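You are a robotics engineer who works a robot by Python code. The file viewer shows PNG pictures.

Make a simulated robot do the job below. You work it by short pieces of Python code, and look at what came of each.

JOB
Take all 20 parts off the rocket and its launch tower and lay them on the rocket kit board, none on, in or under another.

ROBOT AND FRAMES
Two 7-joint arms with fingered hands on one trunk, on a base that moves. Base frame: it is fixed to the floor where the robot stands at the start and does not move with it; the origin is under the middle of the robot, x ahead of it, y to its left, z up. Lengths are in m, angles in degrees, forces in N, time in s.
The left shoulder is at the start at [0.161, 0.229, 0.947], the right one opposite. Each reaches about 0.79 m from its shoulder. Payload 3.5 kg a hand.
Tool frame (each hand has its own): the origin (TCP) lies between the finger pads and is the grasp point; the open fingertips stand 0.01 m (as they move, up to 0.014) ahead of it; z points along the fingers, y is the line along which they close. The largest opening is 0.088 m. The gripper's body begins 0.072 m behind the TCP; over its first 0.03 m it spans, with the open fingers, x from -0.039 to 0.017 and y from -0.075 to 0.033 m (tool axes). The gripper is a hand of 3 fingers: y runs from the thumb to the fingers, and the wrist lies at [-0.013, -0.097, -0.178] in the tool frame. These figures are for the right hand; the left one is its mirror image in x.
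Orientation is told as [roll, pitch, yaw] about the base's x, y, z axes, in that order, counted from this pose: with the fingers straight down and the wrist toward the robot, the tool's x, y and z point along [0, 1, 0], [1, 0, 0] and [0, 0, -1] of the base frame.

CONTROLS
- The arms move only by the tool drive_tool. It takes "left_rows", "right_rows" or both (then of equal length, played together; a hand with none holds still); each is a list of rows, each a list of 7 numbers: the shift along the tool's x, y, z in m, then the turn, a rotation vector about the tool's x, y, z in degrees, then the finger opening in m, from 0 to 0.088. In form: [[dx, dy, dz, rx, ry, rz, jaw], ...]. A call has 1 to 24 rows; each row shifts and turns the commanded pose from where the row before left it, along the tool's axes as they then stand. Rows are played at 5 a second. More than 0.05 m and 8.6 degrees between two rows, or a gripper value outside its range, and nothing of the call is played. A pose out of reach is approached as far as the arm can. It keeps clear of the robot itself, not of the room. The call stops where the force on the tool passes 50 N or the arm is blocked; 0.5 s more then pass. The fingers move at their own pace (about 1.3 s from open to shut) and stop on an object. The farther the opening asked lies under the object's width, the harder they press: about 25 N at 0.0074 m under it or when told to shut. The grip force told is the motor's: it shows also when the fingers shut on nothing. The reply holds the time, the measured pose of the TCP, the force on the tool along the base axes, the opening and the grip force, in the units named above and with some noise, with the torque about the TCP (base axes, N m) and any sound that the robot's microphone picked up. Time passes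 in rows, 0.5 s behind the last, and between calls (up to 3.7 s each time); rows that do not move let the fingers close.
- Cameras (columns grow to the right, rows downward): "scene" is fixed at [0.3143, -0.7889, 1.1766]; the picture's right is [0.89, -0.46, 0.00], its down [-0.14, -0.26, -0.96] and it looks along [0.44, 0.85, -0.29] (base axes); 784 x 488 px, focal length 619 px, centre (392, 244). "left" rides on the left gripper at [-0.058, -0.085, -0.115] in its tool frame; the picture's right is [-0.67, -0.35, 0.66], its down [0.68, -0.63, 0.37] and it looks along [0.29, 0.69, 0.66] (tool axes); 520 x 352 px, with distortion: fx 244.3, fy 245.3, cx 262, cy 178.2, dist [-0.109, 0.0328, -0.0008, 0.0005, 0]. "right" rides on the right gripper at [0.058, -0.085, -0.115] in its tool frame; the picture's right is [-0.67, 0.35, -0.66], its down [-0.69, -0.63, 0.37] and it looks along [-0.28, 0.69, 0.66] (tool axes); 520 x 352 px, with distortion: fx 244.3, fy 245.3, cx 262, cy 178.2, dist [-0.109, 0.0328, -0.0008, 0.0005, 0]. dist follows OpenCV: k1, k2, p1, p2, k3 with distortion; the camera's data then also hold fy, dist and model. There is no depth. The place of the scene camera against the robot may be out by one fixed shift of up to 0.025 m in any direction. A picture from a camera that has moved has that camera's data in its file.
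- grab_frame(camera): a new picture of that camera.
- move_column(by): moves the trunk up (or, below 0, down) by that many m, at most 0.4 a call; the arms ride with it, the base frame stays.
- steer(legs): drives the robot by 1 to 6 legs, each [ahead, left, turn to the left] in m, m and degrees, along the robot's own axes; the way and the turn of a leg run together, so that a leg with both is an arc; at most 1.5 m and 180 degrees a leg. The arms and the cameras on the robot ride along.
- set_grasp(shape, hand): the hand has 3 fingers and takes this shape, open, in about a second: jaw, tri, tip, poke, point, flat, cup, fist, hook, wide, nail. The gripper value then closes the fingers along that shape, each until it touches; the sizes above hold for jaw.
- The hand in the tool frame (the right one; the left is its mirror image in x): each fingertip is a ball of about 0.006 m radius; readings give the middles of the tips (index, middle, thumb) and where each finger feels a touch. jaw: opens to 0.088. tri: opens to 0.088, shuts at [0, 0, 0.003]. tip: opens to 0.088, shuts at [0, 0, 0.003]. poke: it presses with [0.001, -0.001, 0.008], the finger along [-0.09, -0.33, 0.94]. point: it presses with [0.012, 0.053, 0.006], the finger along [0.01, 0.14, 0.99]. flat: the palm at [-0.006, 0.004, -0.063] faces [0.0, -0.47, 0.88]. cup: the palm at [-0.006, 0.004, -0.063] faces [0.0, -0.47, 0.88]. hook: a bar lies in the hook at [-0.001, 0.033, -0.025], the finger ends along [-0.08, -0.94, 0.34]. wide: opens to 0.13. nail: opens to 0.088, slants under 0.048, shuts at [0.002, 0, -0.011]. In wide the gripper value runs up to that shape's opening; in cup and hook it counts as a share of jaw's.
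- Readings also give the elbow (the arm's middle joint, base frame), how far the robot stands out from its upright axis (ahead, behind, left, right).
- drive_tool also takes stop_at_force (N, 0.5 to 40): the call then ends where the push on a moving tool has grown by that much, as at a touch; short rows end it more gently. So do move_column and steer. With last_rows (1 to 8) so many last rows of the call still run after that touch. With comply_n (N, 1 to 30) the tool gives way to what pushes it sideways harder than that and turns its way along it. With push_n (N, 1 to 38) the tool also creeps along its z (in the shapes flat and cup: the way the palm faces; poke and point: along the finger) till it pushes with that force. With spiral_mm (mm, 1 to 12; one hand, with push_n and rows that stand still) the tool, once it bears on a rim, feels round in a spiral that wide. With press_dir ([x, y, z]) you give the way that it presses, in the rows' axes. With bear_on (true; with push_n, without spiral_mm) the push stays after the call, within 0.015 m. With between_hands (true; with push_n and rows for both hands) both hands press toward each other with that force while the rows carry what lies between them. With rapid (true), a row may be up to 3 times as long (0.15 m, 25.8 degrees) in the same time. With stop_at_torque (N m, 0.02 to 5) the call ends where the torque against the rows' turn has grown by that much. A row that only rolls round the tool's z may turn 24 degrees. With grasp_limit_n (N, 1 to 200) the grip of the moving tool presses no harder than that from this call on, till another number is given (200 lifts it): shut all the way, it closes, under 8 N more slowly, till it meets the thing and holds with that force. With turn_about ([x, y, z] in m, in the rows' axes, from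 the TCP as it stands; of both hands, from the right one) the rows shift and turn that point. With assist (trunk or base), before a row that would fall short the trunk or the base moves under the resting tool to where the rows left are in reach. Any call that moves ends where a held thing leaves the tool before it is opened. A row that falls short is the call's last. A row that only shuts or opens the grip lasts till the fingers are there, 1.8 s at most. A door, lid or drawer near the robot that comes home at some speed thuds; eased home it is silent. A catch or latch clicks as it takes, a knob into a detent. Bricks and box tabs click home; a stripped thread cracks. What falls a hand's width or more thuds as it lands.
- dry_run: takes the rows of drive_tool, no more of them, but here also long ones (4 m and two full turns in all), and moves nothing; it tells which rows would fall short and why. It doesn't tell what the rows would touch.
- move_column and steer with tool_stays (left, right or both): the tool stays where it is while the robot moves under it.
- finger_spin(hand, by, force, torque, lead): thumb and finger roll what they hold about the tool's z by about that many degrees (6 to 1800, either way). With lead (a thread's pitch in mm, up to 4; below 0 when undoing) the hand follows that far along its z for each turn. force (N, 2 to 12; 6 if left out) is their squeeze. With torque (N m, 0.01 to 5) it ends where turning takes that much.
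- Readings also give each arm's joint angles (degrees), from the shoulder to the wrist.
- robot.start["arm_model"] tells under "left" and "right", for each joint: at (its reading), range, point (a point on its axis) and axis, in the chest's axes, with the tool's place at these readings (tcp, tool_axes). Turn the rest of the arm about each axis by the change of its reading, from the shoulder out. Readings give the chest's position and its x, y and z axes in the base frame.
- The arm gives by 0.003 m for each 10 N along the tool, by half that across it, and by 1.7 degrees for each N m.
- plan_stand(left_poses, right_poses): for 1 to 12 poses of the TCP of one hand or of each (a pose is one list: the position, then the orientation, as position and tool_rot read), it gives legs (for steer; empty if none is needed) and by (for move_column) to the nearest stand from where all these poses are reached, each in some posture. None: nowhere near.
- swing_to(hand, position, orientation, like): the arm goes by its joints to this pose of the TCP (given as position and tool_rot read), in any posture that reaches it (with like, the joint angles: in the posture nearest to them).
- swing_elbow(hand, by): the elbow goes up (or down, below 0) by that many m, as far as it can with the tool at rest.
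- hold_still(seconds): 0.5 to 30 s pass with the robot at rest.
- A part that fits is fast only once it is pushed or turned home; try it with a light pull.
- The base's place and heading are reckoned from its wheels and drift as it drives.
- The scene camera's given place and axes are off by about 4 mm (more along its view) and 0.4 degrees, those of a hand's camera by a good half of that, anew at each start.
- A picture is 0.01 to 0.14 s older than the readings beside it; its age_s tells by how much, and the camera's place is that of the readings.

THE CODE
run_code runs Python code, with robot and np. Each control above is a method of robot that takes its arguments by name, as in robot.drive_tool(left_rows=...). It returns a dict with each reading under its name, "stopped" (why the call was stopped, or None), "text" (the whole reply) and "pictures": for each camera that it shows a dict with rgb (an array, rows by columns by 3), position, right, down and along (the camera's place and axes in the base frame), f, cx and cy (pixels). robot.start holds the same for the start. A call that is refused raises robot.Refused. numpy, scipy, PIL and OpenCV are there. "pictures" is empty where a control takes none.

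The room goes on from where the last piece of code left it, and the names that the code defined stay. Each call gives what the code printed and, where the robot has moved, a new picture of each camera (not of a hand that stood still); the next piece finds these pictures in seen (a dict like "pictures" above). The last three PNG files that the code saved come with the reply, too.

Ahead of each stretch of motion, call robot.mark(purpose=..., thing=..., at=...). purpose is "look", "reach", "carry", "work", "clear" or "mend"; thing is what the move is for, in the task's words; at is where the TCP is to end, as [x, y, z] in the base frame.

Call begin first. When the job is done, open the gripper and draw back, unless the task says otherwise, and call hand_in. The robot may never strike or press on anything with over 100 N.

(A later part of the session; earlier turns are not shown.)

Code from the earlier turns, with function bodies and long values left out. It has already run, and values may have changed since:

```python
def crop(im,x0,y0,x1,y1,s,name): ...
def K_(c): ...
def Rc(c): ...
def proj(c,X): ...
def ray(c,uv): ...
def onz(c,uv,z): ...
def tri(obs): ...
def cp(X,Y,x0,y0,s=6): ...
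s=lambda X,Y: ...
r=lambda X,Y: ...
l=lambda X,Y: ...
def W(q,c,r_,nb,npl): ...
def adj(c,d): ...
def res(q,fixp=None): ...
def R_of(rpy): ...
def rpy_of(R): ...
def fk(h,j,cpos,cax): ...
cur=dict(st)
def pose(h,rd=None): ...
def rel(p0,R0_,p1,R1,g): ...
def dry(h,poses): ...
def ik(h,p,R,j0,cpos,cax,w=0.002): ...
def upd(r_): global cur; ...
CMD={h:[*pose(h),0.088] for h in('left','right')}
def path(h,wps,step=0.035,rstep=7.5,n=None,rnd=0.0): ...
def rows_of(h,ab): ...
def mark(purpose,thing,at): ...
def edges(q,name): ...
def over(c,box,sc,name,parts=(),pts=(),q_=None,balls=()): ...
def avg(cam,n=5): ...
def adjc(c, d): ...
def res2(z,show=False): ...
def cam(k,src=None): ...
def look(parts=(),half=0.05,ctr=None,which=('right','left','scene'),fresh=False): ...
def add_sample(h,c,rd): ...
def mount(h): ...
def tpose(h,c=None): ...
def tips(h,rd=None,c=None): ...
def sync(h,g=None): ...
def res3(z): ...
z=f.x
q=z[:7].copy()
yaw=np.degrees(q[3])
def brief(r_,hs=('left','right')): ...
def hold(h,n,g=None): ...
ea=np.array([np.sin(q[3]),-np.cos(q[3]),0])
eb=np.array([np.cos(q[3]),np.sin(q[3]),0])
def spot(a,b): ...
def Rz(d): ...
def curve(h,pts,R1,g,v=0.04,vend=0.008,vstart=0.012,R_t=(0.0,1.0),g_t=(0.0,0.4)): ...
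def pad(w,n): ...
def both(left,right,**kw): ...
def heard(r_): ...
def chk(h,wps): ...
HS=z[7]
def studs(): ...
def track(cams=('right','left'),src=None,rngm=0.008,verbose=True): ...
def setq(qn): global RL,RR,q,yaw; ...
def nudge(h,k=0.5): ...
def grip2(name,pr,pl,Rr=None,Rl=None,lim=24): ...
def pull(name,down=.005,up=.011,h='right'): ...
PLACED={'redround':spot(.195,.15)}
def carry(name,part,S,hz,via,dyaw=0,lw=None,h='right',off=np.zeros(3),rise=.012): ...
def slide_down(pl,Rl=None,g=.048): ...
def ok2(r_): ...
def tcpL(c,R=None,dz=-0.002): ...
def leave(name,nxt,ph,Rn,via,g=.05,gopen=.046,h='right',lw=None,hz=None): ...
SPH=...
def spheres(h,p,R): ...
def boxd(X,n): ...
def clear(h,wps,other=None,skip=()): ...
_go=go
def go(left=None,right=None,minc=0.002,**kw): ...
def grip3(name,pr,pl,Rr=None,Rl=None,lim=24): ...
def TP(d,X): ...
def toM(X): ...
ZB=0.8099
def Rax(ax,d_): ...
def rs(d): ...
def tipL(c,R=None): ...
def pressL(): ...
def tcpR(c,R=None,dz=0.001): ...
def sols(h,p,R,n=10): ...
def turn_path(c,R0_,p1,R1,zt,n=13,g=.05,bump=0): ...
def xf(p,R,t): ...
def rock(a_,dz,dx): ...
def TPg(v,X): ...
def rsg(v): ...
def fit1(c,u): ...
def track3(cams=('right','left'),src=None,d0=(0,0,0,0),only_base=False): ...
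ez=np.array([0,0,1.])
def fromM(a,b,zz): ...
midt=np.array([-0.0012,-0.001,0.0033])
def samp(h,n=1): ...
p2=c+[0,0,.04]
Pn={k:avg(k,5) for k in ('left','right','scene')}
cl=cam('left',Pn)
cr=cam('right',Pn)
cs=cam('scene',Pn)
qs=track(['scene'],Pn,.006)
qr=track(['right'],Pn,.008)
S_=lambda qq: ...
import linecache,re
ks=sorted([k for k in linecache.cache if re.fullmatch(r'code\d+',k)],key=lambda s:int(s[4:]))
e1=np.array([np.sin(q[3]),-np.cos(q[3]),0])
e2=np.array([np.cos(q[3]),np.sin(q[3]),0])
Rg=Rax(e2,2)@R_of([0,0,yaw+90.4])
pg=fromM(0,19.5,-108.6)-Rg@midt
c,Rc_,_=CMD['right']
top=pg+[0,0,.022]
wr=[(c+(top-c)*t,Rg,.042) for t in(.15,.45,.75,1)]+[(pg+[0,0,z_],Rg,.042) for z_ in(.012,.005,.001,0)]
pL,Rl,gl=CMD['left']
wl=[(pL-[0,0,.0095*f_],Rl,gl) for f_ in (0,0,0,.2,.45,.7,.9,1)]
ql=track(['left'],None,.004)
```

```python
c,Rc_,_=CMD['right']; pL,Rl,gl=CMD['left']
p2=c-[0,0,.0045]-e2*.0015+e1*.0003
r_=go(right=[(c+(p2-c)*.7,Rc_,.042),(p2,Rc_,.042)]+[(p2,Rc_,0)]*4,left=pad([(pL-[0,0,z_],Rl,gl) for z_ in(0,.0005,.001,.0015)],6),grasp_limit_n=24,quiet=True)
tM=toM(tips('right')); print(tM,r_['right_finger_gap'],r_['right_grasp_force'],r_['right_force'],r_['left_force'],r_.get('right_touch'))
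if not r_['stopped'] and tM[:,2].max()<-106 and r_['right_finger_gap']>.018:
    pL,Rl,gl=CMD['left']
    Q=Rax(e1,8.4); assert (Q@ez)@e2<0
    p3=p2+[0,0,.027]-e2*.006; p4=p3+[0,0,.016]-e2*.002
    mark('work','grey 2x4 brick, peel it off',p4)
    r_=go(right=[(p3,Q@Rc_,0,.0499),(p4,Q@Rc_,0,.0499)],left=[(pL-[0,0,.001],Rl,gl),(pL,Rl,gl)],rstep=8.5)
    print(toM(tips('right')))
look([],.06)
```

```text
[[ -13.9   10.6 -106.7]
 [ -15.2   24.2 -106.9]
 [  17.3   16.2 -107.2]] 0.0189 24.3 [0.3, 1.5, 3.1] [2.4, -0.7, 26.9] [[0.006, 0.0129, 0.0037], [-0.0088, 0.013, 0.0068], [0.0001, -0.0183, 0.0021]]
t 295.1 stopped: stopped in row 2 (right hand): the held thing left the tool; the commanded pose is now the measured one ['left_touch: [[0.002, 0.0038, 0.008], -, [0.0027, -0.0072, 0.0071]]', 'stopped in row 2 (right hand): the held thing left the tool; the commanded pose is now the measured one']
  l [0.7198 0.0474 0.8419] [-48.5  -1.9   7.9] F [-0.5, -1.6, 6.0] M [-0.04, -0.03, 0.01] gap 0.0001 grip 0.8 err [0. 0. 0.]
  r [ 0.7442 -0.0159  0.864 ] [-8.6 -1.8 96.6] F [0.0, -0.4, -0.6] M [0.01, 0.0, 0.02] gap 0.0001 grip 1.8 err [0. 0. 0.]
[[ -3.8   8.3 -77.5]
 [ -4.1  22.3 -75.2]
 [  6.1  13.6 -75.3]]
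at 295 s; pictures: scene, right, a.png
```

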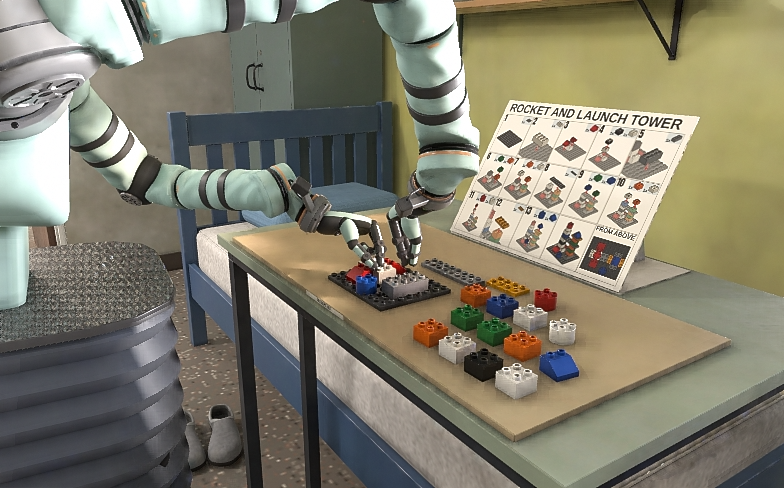

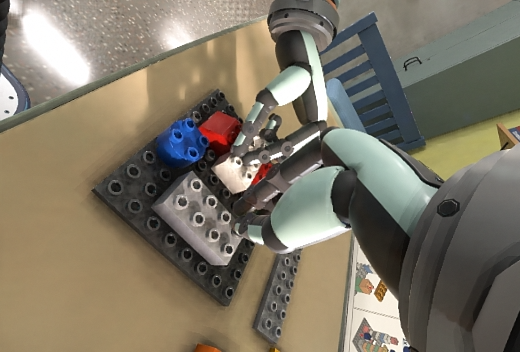

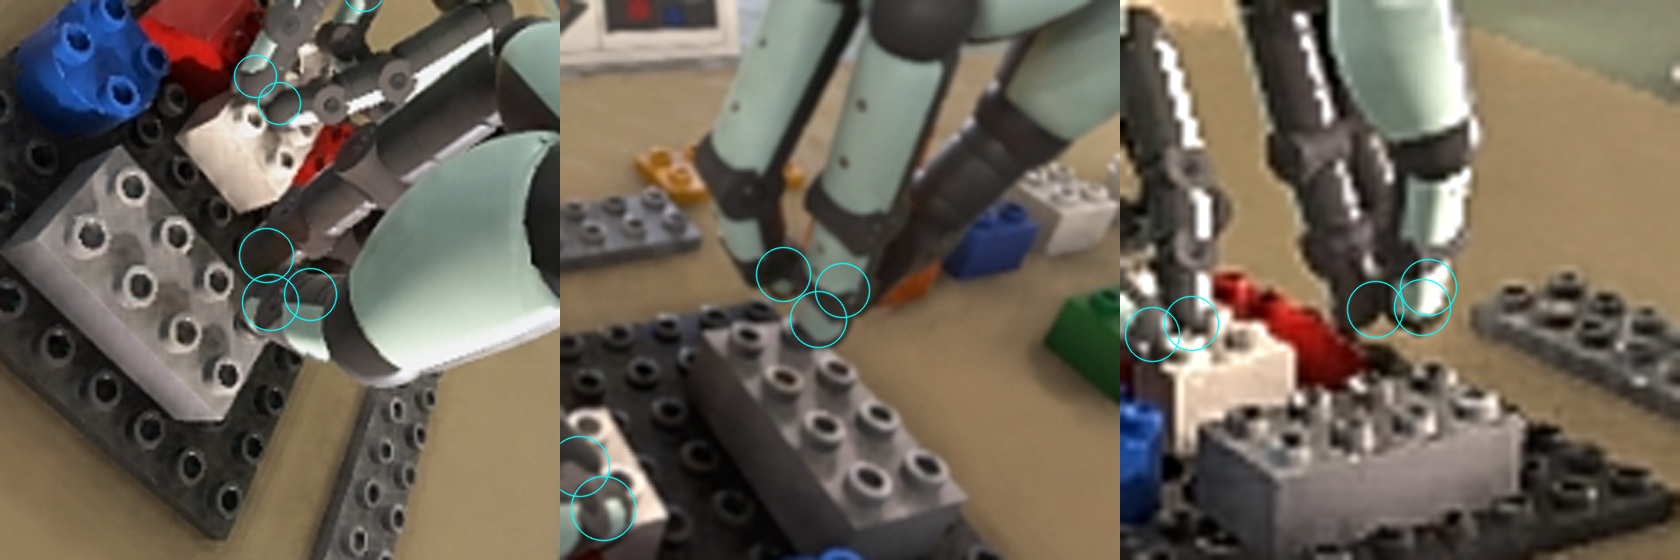

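```python
Pn={k:avg(k,5) for k in ('left','right','scene')}
cl=cam('left',Pn); cr=cam('right',Pn); cs=cam('scene',Pn)
ql=track(['left'],Pn,.006); qs=track(['scene'],Pn,.006); qr=track(['right'],Pn,.008)
over(cl,(300,150,450,290),7,'a.png',['grey24','blueround'],pts=S_(ql),q_=ql)
over(cr,(130,150,280,290),7,'b.png',['grey24','blueround'],pts=S_(qr),q_=qr)
over(cs,(345,255,455,320),11,'c.png',['grey24','blueround','base'],pts=S_(qs),q_=qs)
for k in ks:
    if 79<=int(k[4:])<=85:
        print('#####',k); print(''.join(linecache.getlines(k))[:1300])
```

```text
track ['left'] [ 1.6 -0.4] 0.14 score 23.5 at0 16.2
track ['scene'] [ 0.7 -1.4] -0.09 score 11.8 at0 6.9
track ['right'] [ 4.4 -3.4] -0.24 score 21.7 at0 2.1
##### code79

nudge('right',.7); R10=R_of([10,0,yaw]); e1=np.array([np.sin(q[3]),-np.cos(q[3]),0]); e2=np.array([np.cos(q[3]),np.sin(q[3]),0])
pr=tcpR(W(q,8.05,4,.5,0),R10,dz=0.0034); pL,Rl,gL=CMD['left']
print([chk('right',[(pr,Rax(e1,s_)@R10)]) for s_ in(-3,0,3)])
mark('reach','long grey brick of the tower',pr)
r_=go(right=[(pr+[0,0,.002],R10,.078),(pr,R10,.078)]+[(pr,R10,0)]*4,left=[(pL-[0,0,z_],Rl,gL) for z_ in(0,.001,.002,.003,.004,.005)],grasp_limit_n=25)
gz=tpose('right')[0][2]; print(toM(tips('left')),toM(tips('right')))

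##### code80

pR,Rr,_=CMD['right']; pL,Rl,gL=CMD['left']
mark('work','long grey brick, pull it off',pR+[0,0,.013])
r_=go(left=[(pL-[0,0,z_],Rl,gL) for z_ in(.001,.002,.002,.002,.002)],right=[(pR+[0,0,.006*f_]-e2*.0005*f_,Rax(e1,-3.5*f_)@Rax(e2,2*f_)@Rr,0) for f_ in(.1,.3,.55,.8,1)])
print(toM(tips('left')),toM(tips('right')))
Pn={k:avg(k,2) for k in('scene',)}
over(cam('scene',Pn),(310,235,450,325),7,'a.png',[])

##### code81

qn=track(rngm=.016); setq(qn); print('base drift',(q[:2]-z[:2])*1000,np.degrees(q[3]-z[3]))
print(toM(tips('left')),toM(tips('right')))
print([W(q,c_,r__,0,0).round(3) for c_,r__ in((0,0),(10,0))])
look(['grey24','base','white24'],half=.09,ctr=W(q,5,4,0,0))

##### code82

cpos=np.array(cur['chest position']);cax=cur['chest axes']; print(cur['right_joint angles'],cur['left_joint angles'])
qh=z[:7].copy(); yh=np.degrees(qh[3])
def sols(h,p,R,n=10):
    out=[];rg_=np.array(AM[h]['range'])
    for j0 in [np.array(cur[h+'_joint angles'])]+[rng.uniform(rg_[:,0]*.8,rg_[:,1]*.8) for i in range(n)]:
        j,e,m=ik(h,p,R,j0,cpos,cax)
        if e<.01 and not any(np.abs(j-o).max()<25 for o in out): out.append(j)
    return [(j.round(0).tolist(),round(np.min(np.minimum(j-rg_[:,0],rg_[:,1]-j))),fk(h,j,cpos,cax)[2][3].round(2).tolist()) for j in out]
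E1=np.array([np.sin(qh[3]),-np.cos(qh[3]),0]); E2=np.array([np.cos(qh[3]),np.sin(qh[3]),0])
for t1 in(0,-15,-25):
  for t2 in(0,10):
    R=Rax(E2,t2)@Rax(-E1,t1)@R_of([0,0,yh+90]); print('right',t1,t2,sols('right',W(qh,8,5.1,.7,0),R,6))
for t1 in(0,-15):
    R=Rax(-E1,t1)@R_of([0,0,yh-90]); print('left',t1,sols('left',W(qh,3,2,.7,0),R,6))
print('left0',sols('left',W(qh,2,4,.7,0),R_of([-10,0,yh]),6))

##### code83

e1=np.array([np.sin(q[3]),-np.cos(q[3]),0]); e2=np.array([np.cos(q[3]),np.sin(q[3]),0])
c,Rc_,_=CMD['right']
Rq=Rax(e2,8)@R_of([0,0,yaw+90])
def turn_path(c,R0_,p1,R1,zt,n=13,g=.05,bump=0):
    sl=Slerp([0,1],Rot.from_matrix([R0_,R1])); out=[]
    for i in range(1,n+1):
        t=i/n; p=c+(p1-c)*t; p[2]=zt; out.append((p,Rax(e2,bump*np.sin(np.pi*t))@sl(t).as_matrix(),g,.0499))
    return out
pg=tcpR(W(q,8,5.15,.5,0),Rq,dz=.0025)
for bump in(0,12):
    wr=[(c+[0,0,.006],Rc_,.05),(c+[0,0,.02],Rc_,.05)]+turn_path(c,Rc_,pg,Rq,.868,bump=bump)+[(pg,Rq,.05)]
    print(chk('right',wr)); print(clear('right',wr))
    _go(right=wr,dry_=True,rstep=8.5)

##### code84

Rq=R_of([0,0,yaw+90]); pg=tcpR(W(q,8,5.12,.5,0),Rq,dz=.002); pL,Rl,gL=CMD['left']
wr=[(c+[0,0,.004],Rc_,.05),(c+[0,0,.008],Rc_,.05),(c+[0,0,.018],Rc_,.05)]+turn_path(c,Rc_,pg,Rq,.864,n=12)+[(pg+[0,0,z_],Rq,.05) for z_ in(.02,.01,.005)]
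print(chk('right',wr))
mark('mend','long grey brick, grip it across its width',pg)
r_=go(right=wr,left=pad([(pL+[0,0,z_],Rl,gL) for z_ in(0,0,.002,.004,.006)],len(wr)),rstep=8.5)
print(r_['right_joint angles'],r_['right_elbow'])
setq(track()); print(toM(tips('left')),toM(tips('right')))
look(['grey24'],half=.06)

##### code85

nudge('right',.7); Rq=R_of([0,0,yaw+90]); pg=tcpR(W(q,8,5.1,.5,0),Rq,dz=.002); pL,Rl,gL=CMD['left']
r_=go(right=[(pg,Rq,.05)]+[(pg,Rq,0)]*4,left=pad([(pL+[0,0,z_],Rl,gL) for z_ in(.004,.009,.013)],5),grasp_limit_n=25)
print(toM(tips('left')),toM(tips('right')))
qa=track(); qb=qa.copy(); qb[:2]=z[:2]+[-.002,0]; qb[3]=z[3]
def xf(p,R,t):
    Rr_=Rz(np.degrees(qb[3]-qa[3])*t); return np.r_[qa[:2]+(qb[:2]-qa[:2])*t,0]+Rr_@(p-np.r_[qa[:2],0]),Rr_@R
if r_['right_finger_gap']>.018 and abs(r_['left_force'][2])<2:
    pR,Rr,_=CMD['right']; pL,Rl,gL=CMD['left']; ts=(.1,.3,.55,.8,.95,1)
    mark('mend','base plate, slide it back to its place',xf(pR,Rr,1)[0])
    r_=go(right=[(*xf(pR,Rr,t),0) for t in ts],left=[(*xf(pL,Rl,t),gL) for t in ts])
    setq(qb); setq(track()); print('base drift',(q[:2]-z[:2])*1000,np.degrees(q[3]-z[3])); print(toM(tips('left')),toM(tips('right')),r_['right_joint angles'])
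at 295 s; pictures: a.png, b.png, c.png
```

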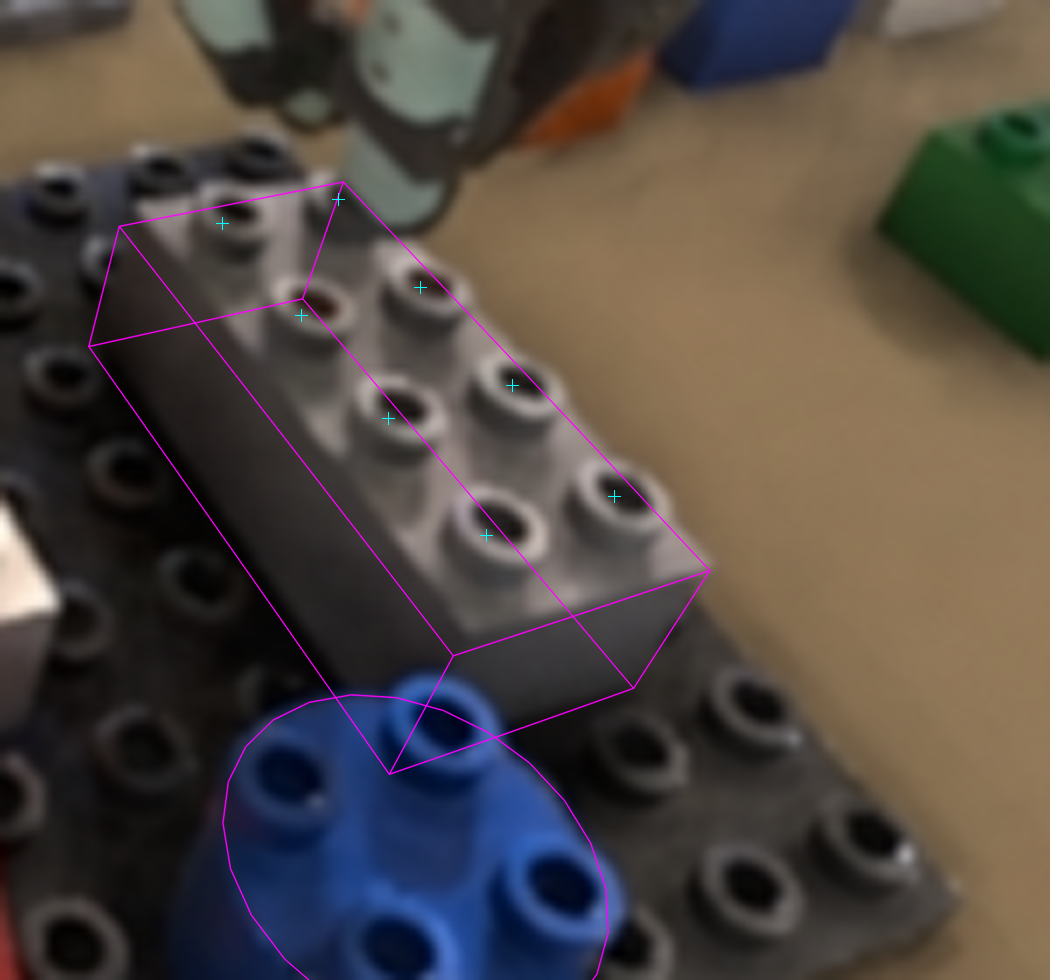

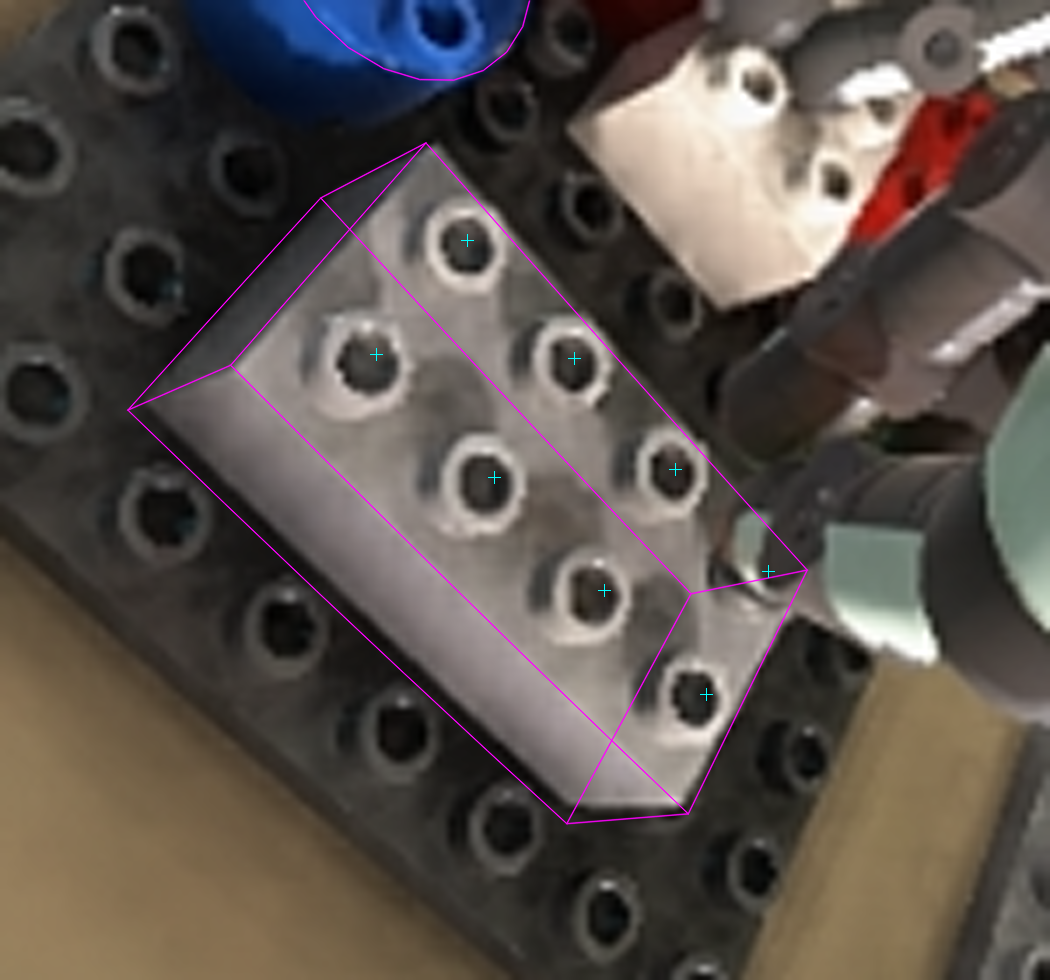

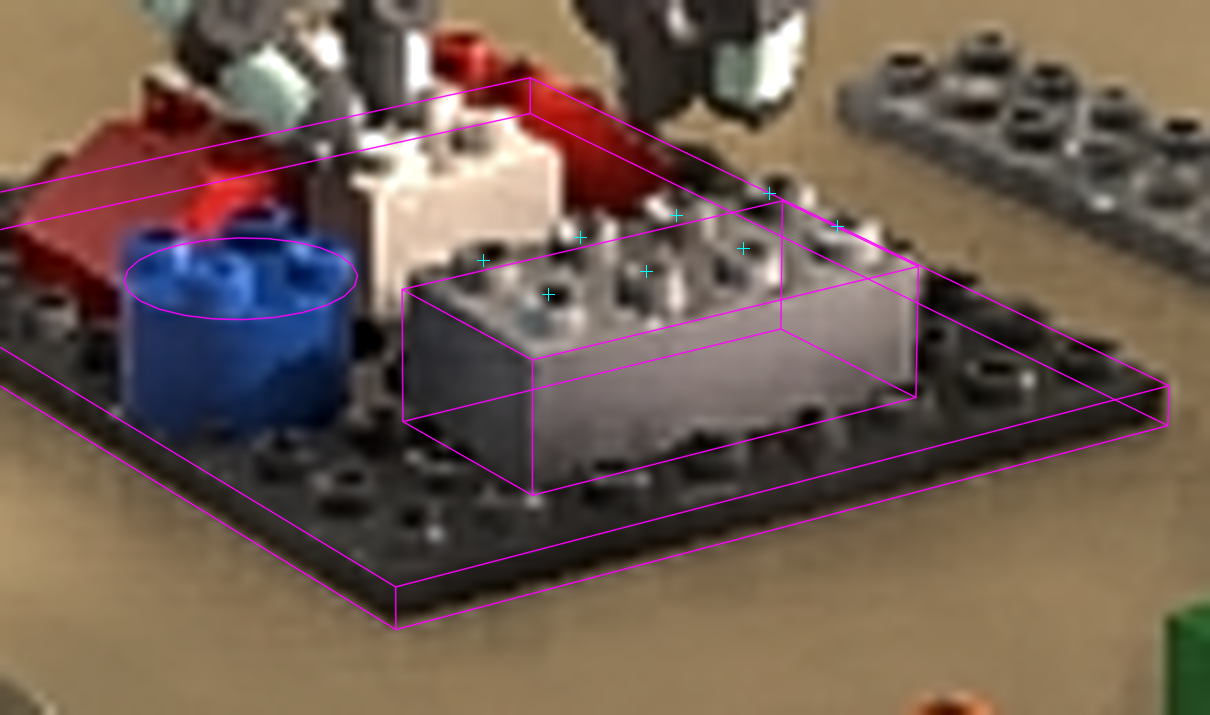

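```python
setq(np.r_[(2*ql[:2]+qs[:2])/3,q[2],(ql[3]+qs[3]+qr[3])/3,q[4:]])
e1=np.array([np.sin(q[3]),-np.cos(q[3]),0]); e2=np.array([np.cos(q[3]),np.sin(q[3]),0])
print('drift',(q[:2]-z[:2])*1000,np.degrees(q[3]-z[3])); print(SPH)
def clearP(h,wps,skip=()):
    best=(9,)
    for i,w in enumerate(wps):
        X,r=spheres(h,w[0],w[1])
        for n,S in PLACED.items():
            if n in skip: continue
            ha,hb,hh={'bridge':(.064,.016,.011),'yellow':(.032,.016,.011),'grey24':(.016,.032,.024),'white24':(.032,.016,.024)}.get(n,(.016,.016,.024))
            D=X-np.r_[S[:2],ZB]; d=np.linalg.norm(np.maximum(np.c_[np.abs(D@ea)-ha,np.abs(D@eb)-hb,D[:,2]-hh],0),axis=1)-r
            if d.min()<best[0]: best=(round(d.min(),3),n,int(d.argmin()),i)
    return best
for ro in(45,50,55,60):
    R=R_of([ro,0,yaw]); p=fromM(20.5,0,-105)-R@np.array([0,-.002,.003])
    p2_=spot(.122,-.01); p2_[2]=ZB+.012
    print(ro,sols('right',p,R,4),clear('right',[(p,R)]),clearP('right',[(p,R)]),clearP('right',[(p2_,R)]))
c,Rc_,_=CMD['right']; R=R_of([52,0,yaw]); p=fromM(34,0,-103)-R@np.array([0,-.002,.003])
wr=curve('right',[c+[0,0,.008]+e1*.01,p+e1*.01+[0,0,.02],p],R,.003)
print(len(wr),chk('right',wr),clear('right',wr),clearP('right',wr))
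_go(right=wr,dry_=True,rstep=8.5)
```

```text
drift [5.81491973 0.53556054] -1.171711552374723
[((0.058, -0.085, -0.115), 0.022), ((0.035, -0.085, -0.135), 0.02), ((-0.011, -0.025, -0.09), 0.03), ((-0.012, -0.05, -0.12), 0.036), ((-0.013, -0.075, -0.15), 0.04), ((-0.013, -0.097, -0.178), 0.045), ((-0.003, 0.005, -0.075), 0.022), ((-0.003, 0.025, -0.06), 0.021)]
45 [([95.0, 41.0, -128.0, 94.0, -38.0, -28.0, -142.0], 19, [0.57, -0.33, 1.18]), ([44.0, 42.0, -52.0, 94.0, 58.0, -35.0, 74.0], 50, [0.46, -0.39, 0.99])] ((np.float64(0.04), 'grey24', 7, 0), (np.float64(0.13), 'hand', [0, 0], 0)) (np.float64(0.031), 'orange2', 7, 0) (np.float64(0.007), 'green3', 7, 0)
50 [([88.0, 45.0, -121.0, 93.0, -48.0, -26.0, -138.0], 26, [0.56, -0.35, 1.16]), ([83.0, 47.0, -112.0, 93.0, 126.0, 20.0, 19.0], 35, [0.55, -0.37, 1.14]), ([35.0, 34.0, -38.0, 92.0, 67.0, -41.0, 58.0], 52, [0.43, -0.37, 0.94]), ([49.0, 46.0, -62.0, 93.0, -134.0, 22.0, -114.0], 30, [0.47, -0.4, 1.01])] ((np.float64(0.039), 'board', 7, 0), (np.float64(0.141), 'hand', [0, 0], 0)) (np.float64(0.026), 'green3', 2, 0) (np.float64(0.003), 'green3', 7, 0)
55 [([80.0, 47.0, -111.0, 91.0, -60.0, -22.0, -133.0], 36, [0.54, -0.37, 1.13]), ([50.0, 46.0, -65.0, 91.0, -124.0, 14.0, -115.0], 40, [0.48, -0.41, 1.02]), ([43.0, 43.0, -55.0, 91.0, 71.0, -21.0, 60.0], 53, [0.46, -0.4, 0.99])] ((np.float64(0.035), 'board', 7, 0), (np.float64(0.146), 'hand', [7, 7], 0)) (np.float64(0.019), 'green3', 2, 0) (np.float64(-0.001), 'green3', 7, 0)
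60 [([68.0, 49.0, -95.0, 89.0, -80.0, -14.0, -126.0], 46, [0.52, -0.4, 1.08]), ([54.0, 48.0, -74.0, 89.0, -110.0, 1.0, -115.0], 54, [0.49, -0.41, 1.03]), ([23.0, 0.0, 2.0, 87.0, -146.0, 72.0, 172.0], 0, [0.37, -0.23, 0.88]), ([58.0, 49.0, -81.0, 89.0, 95.0, 4.0, 42.0], 55, [0.5, -0.41, 1.05])] ((np.float64(0.029), 'board', 2, 0), (np.float64(0.149), 'hand', [7, 7], 0)) (np.float64(0.011), 'green3', 2, 0) (np.float64(-0.007), 'orange4', 2, 0)
14 [10, 11, 13, 15, 17, 19, 22, 25, 28, 33, 40, 52, 46, 36] ((np.float64(0.039), 'board', 7, 13), (np.float64(0.066), 'hand', [7, 7], 0)) (np.float64(0.022), 'orange4', 2, 13)
every row is in reach
right fingertips at the last pose, as now bent (base frame): [[0.738, -0.048, 0.84], [0.739, -0.058, 0.829], [0.728, -0.054, 0.836]]
at 295 s; pictures: scene
```

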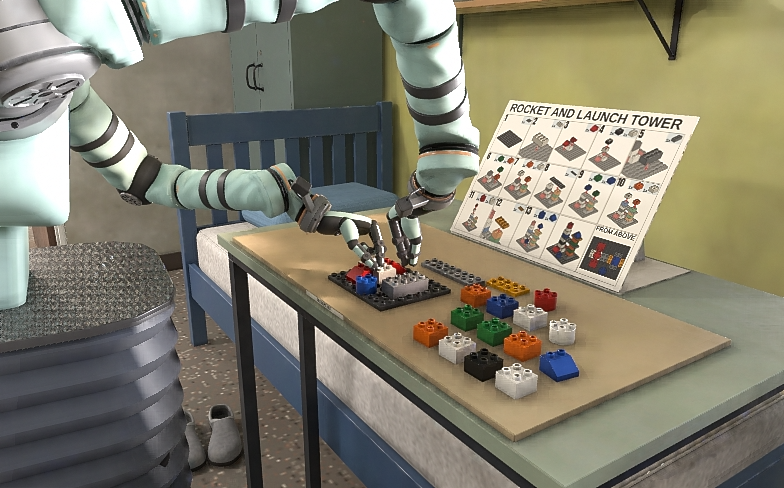

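```python
R52=R_of([52,0,yaw]); TT=np.array([0,-.002,.003]); p=fromM(31,0,-104)-R52@TT
mark('mend','grey 2x4 brick, tip it off its studs',p)
r_=upd(robot.set_grasp(shape='tip',hand='right')); CMD['right'][2]=.088
c,Rc_,_=CMD['right']
wr=curve('right',[c+[0,0,.008]+e1*.012,p+e1*.008+[0,0,.018],p],R52,.003,g_t=(0,1),vend=.004)
pL,Rl,gl=CMD['left']; n=len(wr)
wl=[(pL-[0,0,.007*np.clip((i-(n-6))/5,0,1)],Rl,gl) for i in range(n)]
print(n,clearP('right',wr))
r_=go(right=wr,left=wl,rstep=8.5)
print(toM(tips('right')),r_['right_fingertips'],r_['right_joint angles'])
qa=track(['left','right'],None,.004)
look(['grey24'],.05)
```

```text
14 (np.float64(0.022), 'green3', 2, 13)
  clearance left (np.float64(0.012), 'white24', 7, 13) (np.float64(0.067), 'hand', [7, 7], 0)
  clearance right (np.float64(0.038), 'board', 7, 13) (np.float64(0.067), 'hand', [7, 7], 0)
t 299.3 stopped: None ['left_touch: [[0.002, 0.0038, 0.0088], -, [0.003, -0.0092, 0.0073]]']
  l [0.7197 0.0478 0.8402] [-48.7  -2.2   7.8] F [-1.0, 1.1, 19.9] M [-0.07, -0.01, -0.02] gap 0.0001 grip 0.1 err [-0.1  0.4  5.3]
  r [ 0.7344 -0.0513  0.8357] [52.1 -0.1  6. ] F [0.6, 0.1, 0.4] M [-0.02, -0.01, -0.01] gap 0.0072 grip 0.0 err [-3.5 -0.8  1. ]
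[[  30.2    3.3 -102.7]
 [  69.4   -5.2  -82. ]
 [  32.8  -11.1 -102.6]] [[0.0009, 0.0048, 0.0038], [-0.0068, -0.0035, -0.0399], [-0.0006, -0.0096, 0.0017]] [45.8, 47.8, -58.8, 95.4, -129.0, 21.4, -118.5]
track ['left', 'right'] [ 0.4 -1.7] -0.04 score 27.8 at0 23.5
at 299 s; pictures: scene, right, a.png
```

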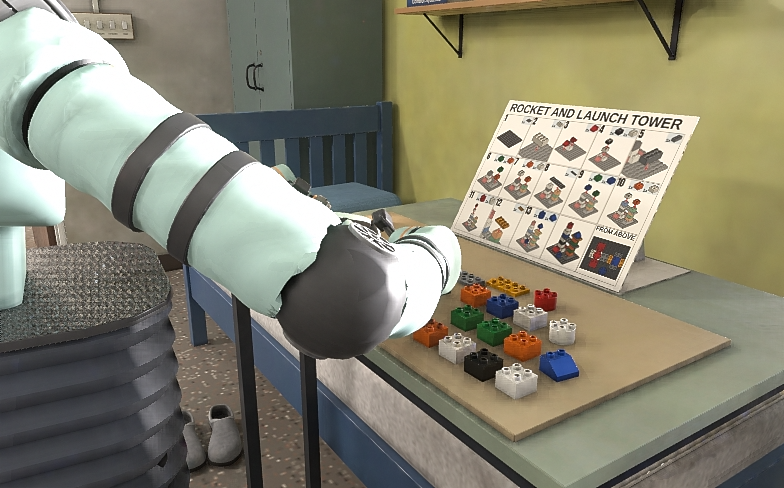

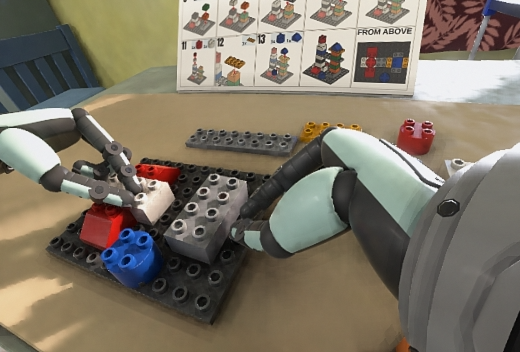

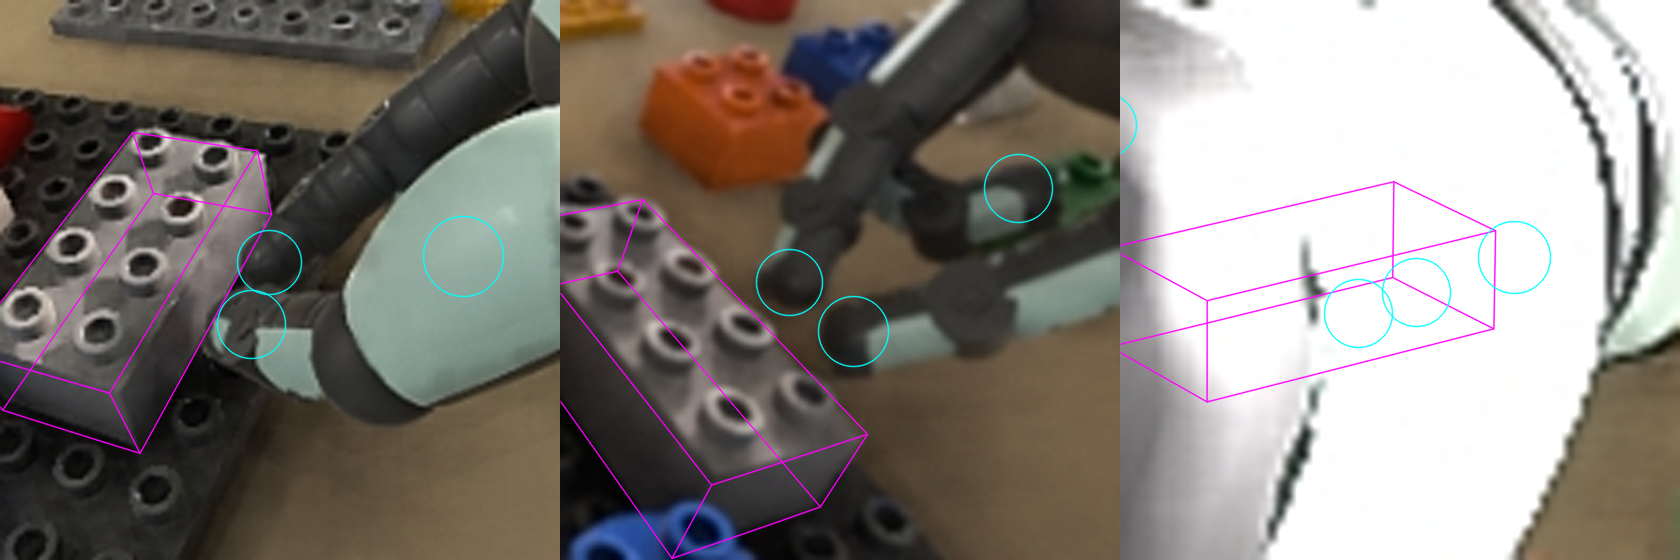

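```python
c,Rc_,g_=CMD['right']
p1=c-e1*.006+e2*.0035-[0,0,.003]; p2=p1-e1*.0075
mark('work','grey 2x4 brick, tip it off its studs',p2)
r_=go(right=[(p1,Rc_,g_),((p1+p2)/2,Rc_,g_),(p2,Rc_,g_)],stop_at_force=7)
print(toM(tips('right')),r_['right_fingertips'])
def look2(half=.05,ctr=None,parts=('grey24',)):
    look(parts,half,ctr=W(q,8,4,.5,0) if ctr is None else ctr,which=('right','left'))
look2()
```

```text
t 300.4 stopped: None ['left_touch: [[0.0024, 0.0044, 0.0083], -, [0.0034, -0.0105, 0.0055]]']
  l [0.7195 0.0487 0.8411] [-48.6  -2.4   7.9] F [-1.1, 4.5, 22.7] M [-0.09, -0.02, -0.01] gap 0.0001 grip 0.7 err [-0.3  1.3  6.2]
  r [ 0.7372 -0.0412  0.8347] [52.1 -0.3  5.9] F [1.2, -11.8, 3.4] M [-0.09, -0.09, -0.25] gap 0.0023 grip 0.3 err [-2.7 -4.5  3. ]
[[  20.5    9.5 -103.9]
 [  59.2   -1.2  -84.2]
 [  22.9   -5.8 -103.4]] [[0.0007, 0.0071, 0.0039], [-0.0074, -0.0034, -0.0388], [-0.0003, -0.0082, 0.0016]]
at 300 s; pictures: scene, right, a.png
```

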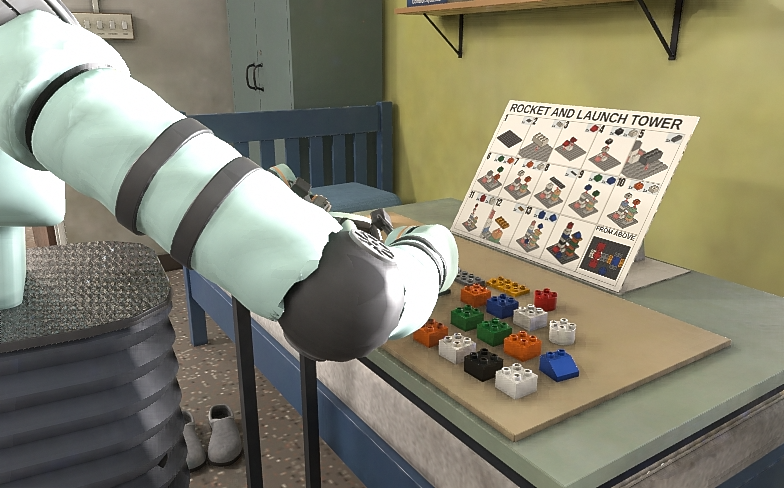

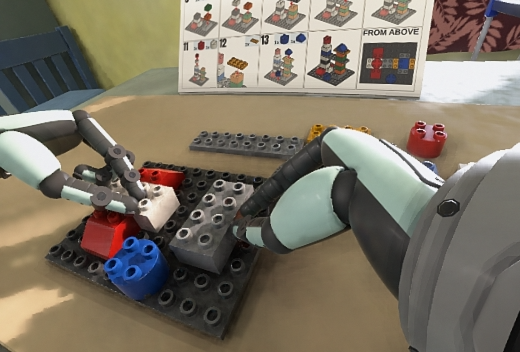

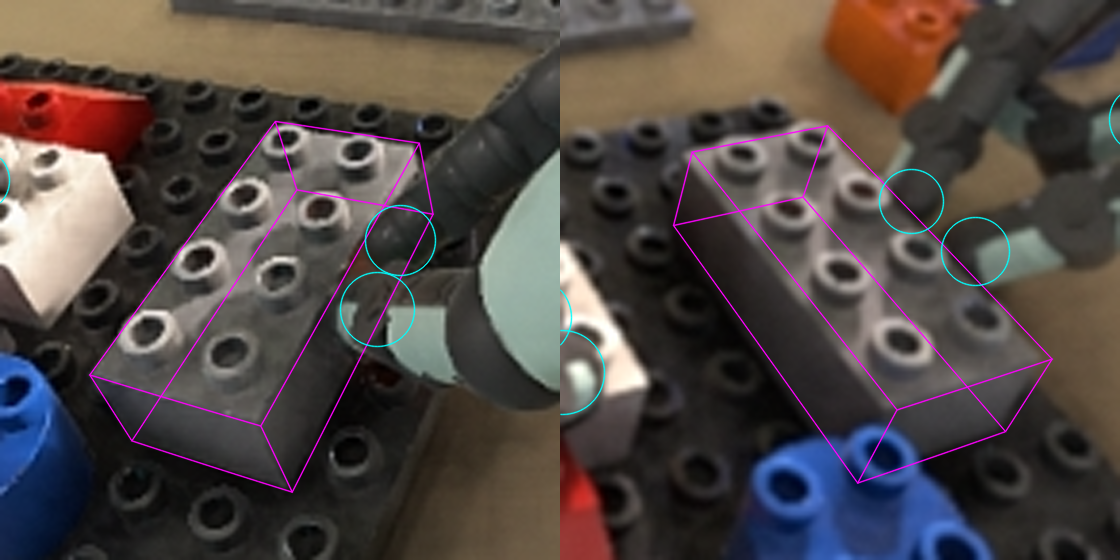

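```python
for i in range(3):
    samp('right',1); print('   L',cur['left_force'],cur.get('left_mean force'),cur.get('left_touch'))
```

```text
300.9 [1.2, -7.1, 1.6] [1.26, -7.09, 2.06] 0.0023 0.2 [[0.7, 7.1, 3.9], [-7.4, -3.4, -38.8], [-0.1, -7.7, 2.1]] [[0.0028, 0.0091, 0.0087], None, [0.0019, -0.0112, 0.0096]] [0.7381, -0.042, 0.8356]
   L [1.1, 2.2, 19.6] [-1.18, 3.33, 21.53] [[0.0015, 0.0041, 0.0076], None, [0.0021, -0.0094, 0.0067]]
301.4 [1.2, -6.6, 1.8] [1.09, -7.18, 1.58] 0.0051 0.1 [[0.5, 8.7, 3.7], [-7.4, -3.4, -38.8], [-0.1, -7.7, 2.1]] [[0.0017, 0.0088, 0.0087], None, [0.0005, -0.0098, 0.01]] [0.7377, -0.0416, 0.8354]
   L [-2.2, 2.7, 21.4] [-1.01, 2.8, 21.7] [[0.0013, 0.0043, 0.0075], None, [0.0032, -0.0106, 0.0064]]
301.9 [1.8, -6.4, 0.2] [0.67, -6.39, 0.94] 0.0053 8.6 [[1.0, 5.1, 1.6], [-6.8, -3.3, -41.7], [-0.8, -3.9, 1.2]] [[0.0029, 0.0061, 0.008], None, None] [0.7372, -0.0424, 0.8339]
   L [-0.2, 1.9, 20.7] [-1.03, 2.91, 21.17] [[0.0014, 0.0049, 0.0078], None, [0.0014, -0.0088, 0.0071]]
at 302 s; pictures: scene, right
```

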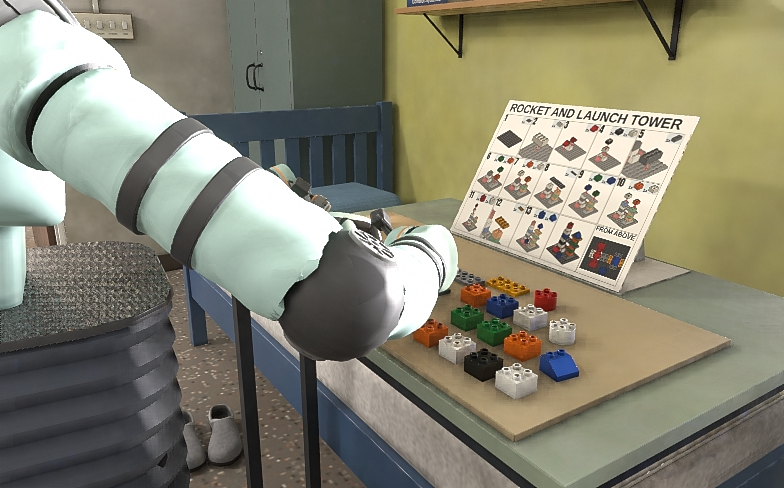

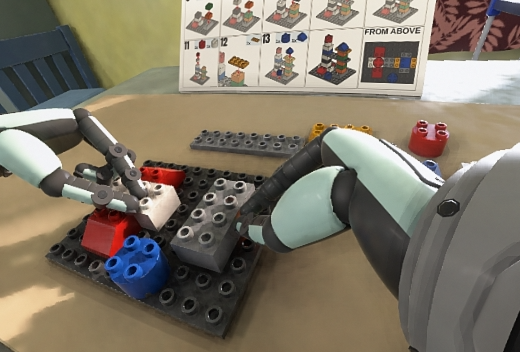

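```python
c,Rc_,g_=CMD['right']
wr=[(c-e1*.006*f_+[0,0,.002*f_],Rc_,g_) for f_ in(.35,.7,1)]
r_=go(right=wr+wr[-1:]*2)
print(toM(tips('right')),r_['right_fingertips'])
qa=track(['left','right'],None,.006)
look2()
```

```text
t 302.6 stopped: stopped in row 1 (right hand): the held thing left the tool; the commanded pose is now the measured one ['left_touch: [[0.0018, 0.0048, 0.0091], -, [0.0038, -0.0076, 0.0078]]', 'stopped in row 1 (right hand): the held thing left the tool; the commanded pose is now the measured one']
  l [0.7214 0.0497 0.842 ] [-48.7  -2.3   7.8] F [-0.3, 0.9, 3.8] M [0.02, -0.01, 0.01] gap 0.0001 grip 0.8 err [1.6 2.3 7.1]
  r [ 0.7384 -0.0402  0.833 ] [52.1 -0.2  6. ] F [0.3, -1.8, -0.1] M [0.01, -0.01, -0.01] gap 0.0048 grip 8.9 err [0. 0. 0.]
[[  20.5    6.2 -103.8]
 [  62.8    1.3  -81.4]
 [  25.5    3.8 -105.7]] [[0.0016, 0.0025, 0.0021], [-0.0067, -0.0022, -0.0451], [-0.003, 0.0001, -0.0007]]
track ['left', 'right'] [2.2 4. ] -0.15 score 28.9 at0 12.4
at 303 s; pictures: scene, a.png
```

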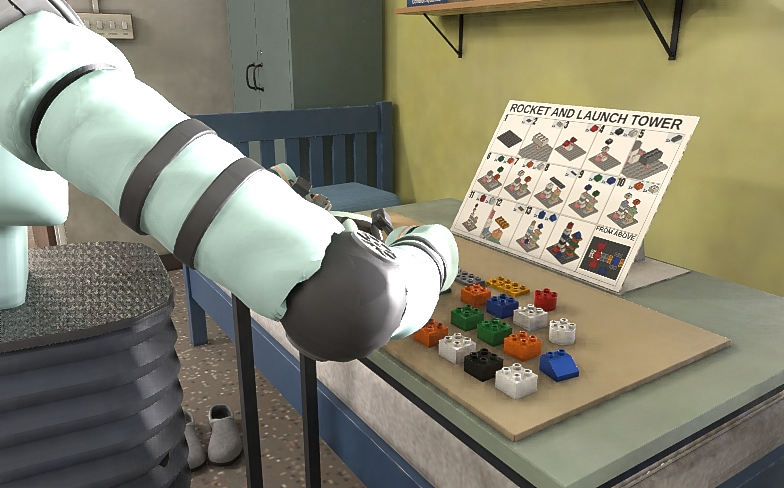

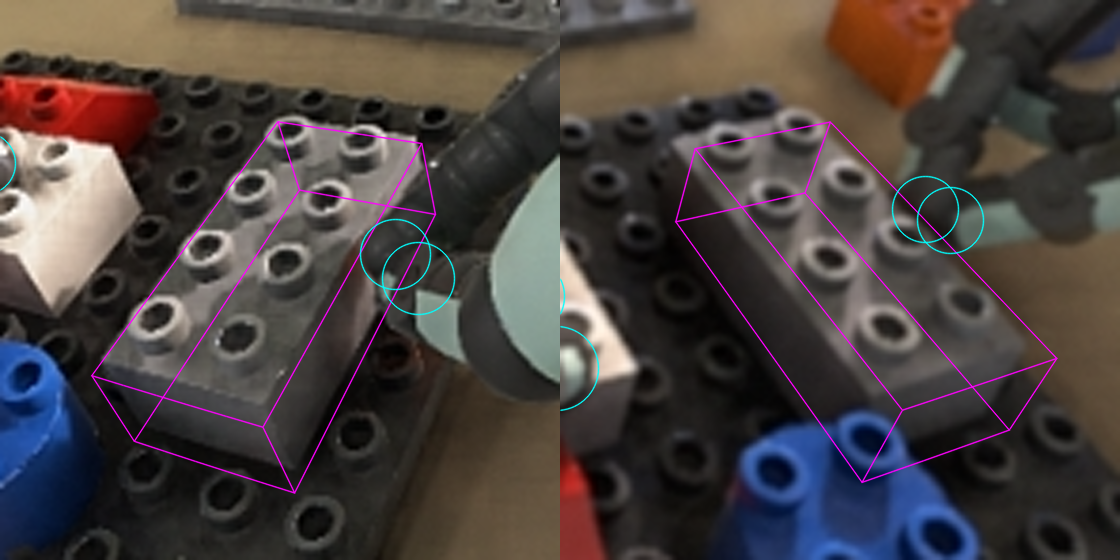

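```python
setq(qa); sync('left',.003)
e1=np.array([np.sin(q[3]),-np.cos(q[3]),0]); e2=np.array([np.cos(q[3]),np.sin(q[3]),0])
mark('mend','grey 2x4 brick, tip it off its studs',CMD['right'][0])
r_=upd(robot.set_grasp(shape='poke',hand='right')); brief(r_)
print(toM(tips('right')),r_['right_fingertips'],r_['right_finger_gap']); qa=track(['left','right'],None,.004)
look2(.07)
```

```text
t 304.2 stopped: None ['left_touch: [[0.0017, 0.0053, 0.0094], -, [0.0029, -0.0059, 0.0053]]']
  l [0.7213 0.0493 0.8431] [-48.6  -2.4   7.9] F [0.0, 1.6, 3.8] M [-0.04, -0.05, 0.01] gap 0.0001 grip 0.2 err [-0.1 -0.4  1.1]
  r [ 0.7379 -0.0403  0.8326] [52.1 -0.2  6. ] F [-0.9, 0.2, -0.6] M [0.0, -0.03, 0.0] gap 0.0 grip 0.1 err [-0.5 -0.1 -0.4]
[[  22.9    6.1 -106.1]
 [  58.8   -2.3  -89.6]
 [  47.     2.3  -75.9]] [[0.001, 0.0054, 0.0044], [-0.0081, -0.003, -0.0341], [0.01, 0.0017, -0.0332]] 0.0
track ['left', 'right'] [3.4 1.1] 5.78 score 25.5 at0 6.4
at 304 s; pictures: scene, right, a.png
```

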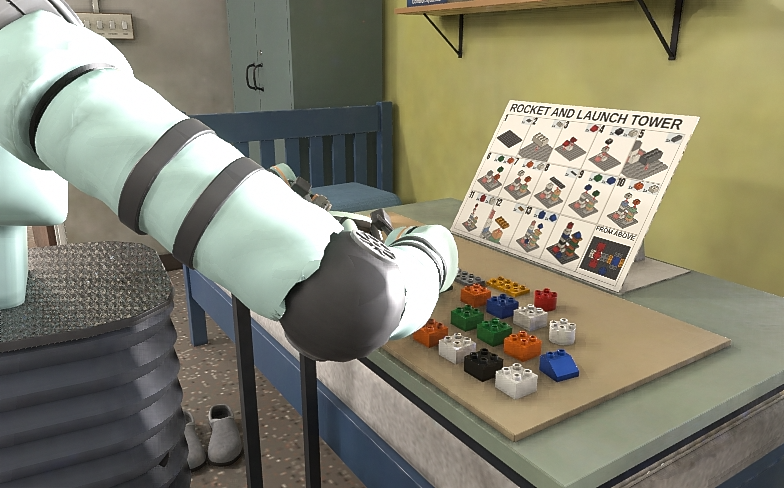

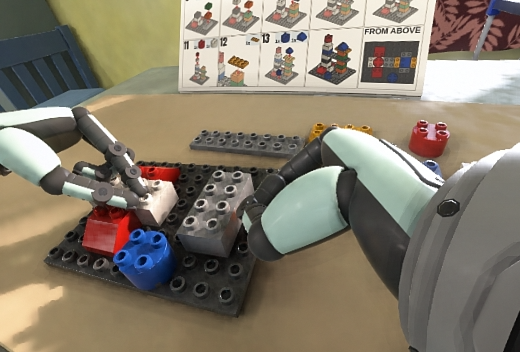

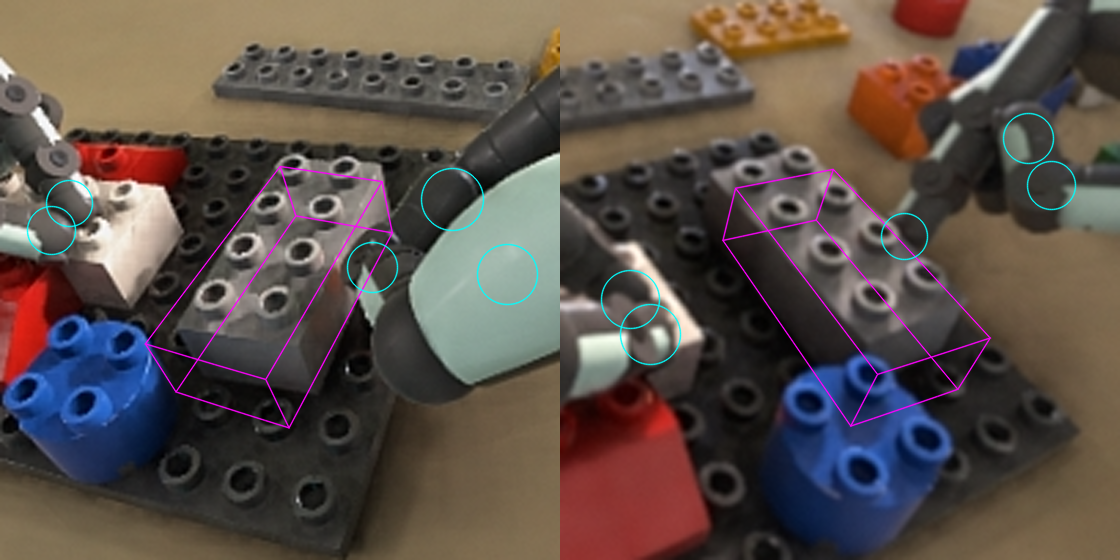

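```python
def axes():
    global e1,e2
    e1=np.array([np.sin(q[3]),-np.cos(q[3]),0]); e2=np.array([np.cos(q[3]),np.sin(q[3]),0])
setq(qa); setq(track(['left','right'],None,.004)); axes()
print('drift',(q[:2]-z[:2])*1000,np.degrees(q[3]-z[3])); print(toM(tips('right')),toM(tips('left')))
c,Rc_,g_=CMD['right']; pL,Rl,gl=CMD['left']; t0=tips('right')[0]
p1=c+(fromM(23,0,-106)-t0)
wr=[(c+(p1-c)*t+e1*.002*np.sin(np.pi*t),Rc_,0) for t in(.3,.7,1)]+[(p1-e1*d,Rc_,0) for d in(.002,.005,.008)]
wl=[(pL-[0,0,z_]+e1*d,Rl,gl) for z_,d in((.002,0),(.005,0),(.008,0),(.009,0),(.009,.001),(.009,.002))]
mark('work','grey 2x4 brick, tip it off its studs',wr[-1][0])
r_=go(right=wr+wr[-1:]*2,left=wl+wl[-1:]*2)
qa=track(['left','right'],None,.004); print(toM(tips('right')),r_['right_fingertips'])
setq(qa); axes(); look2()
```

```text
track ['left', 'right'] [-0.1 -0.1] 0.02 score 25.7 at0 25.6
drift [11.37542992  5.55764792] 4.476768291770868
[[  23.4   -4.4 -106.1]
 [  58.3  -16.5  -89.6]
 [  47.   -10.7  -75.9]] [[-61.   -5.  -94. ]
 [-99.8  -9.4 -72.1]
 [-61.  -14.1 -95.1]]
  clearance left (np.float64(0.01), 'white24', 7, 3) (np.float64(0.136), 'hand', [7, 7], 7)
  clearance right (np.float64(0.037), 'board', 7, 7) (np.float64(0.136), 'hand', [7, 7], 7)
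t 306.1 stopped: None ['left_mean force: [0.73, 7.55, 26.03]', 'left_touch: [[0.0017, 0.0053, 0.0091], -, [0.0021, -0.0063, 0.0064]]', 'right_mean force: [0.44, -9.77, 2.34]', 'right_touch: [[0.0044, -0.0012, 0.0057], -, -]']
  l [0.7225 0.0505 0.8416] [-49.1  -2.9   8.1] F [1.6, 7.3, 26.5] M [-0.04, -0.14, 0.06] gap 0.001 grip 0.6 err [0.7 2.8 8.6]
  r [ 0.7384 -0.036   0.836 ] [52.  -0.3  5.7] F [1.8, -4.6, 0.7] M [0.1, 0.01, 0.09] gap 0.0 grip 0.1 err [-2.6 -5.   2.9]
track ['left', 'right'] [-0.   1.6] 0.19 score 25.6 at0 14.0
[[  20.4  -11.1 -100.9]
 [  58.1  -15.8  -82.9]
 [  46.3  -14.2  -75.2]] [[0.0013, -0.0025, 0.0017], [-0.0079, -0.0031, -0.0393], [0.0055, -0.0027, -0.0346]]
at 306 s; pictures: scene, right, a.png
```

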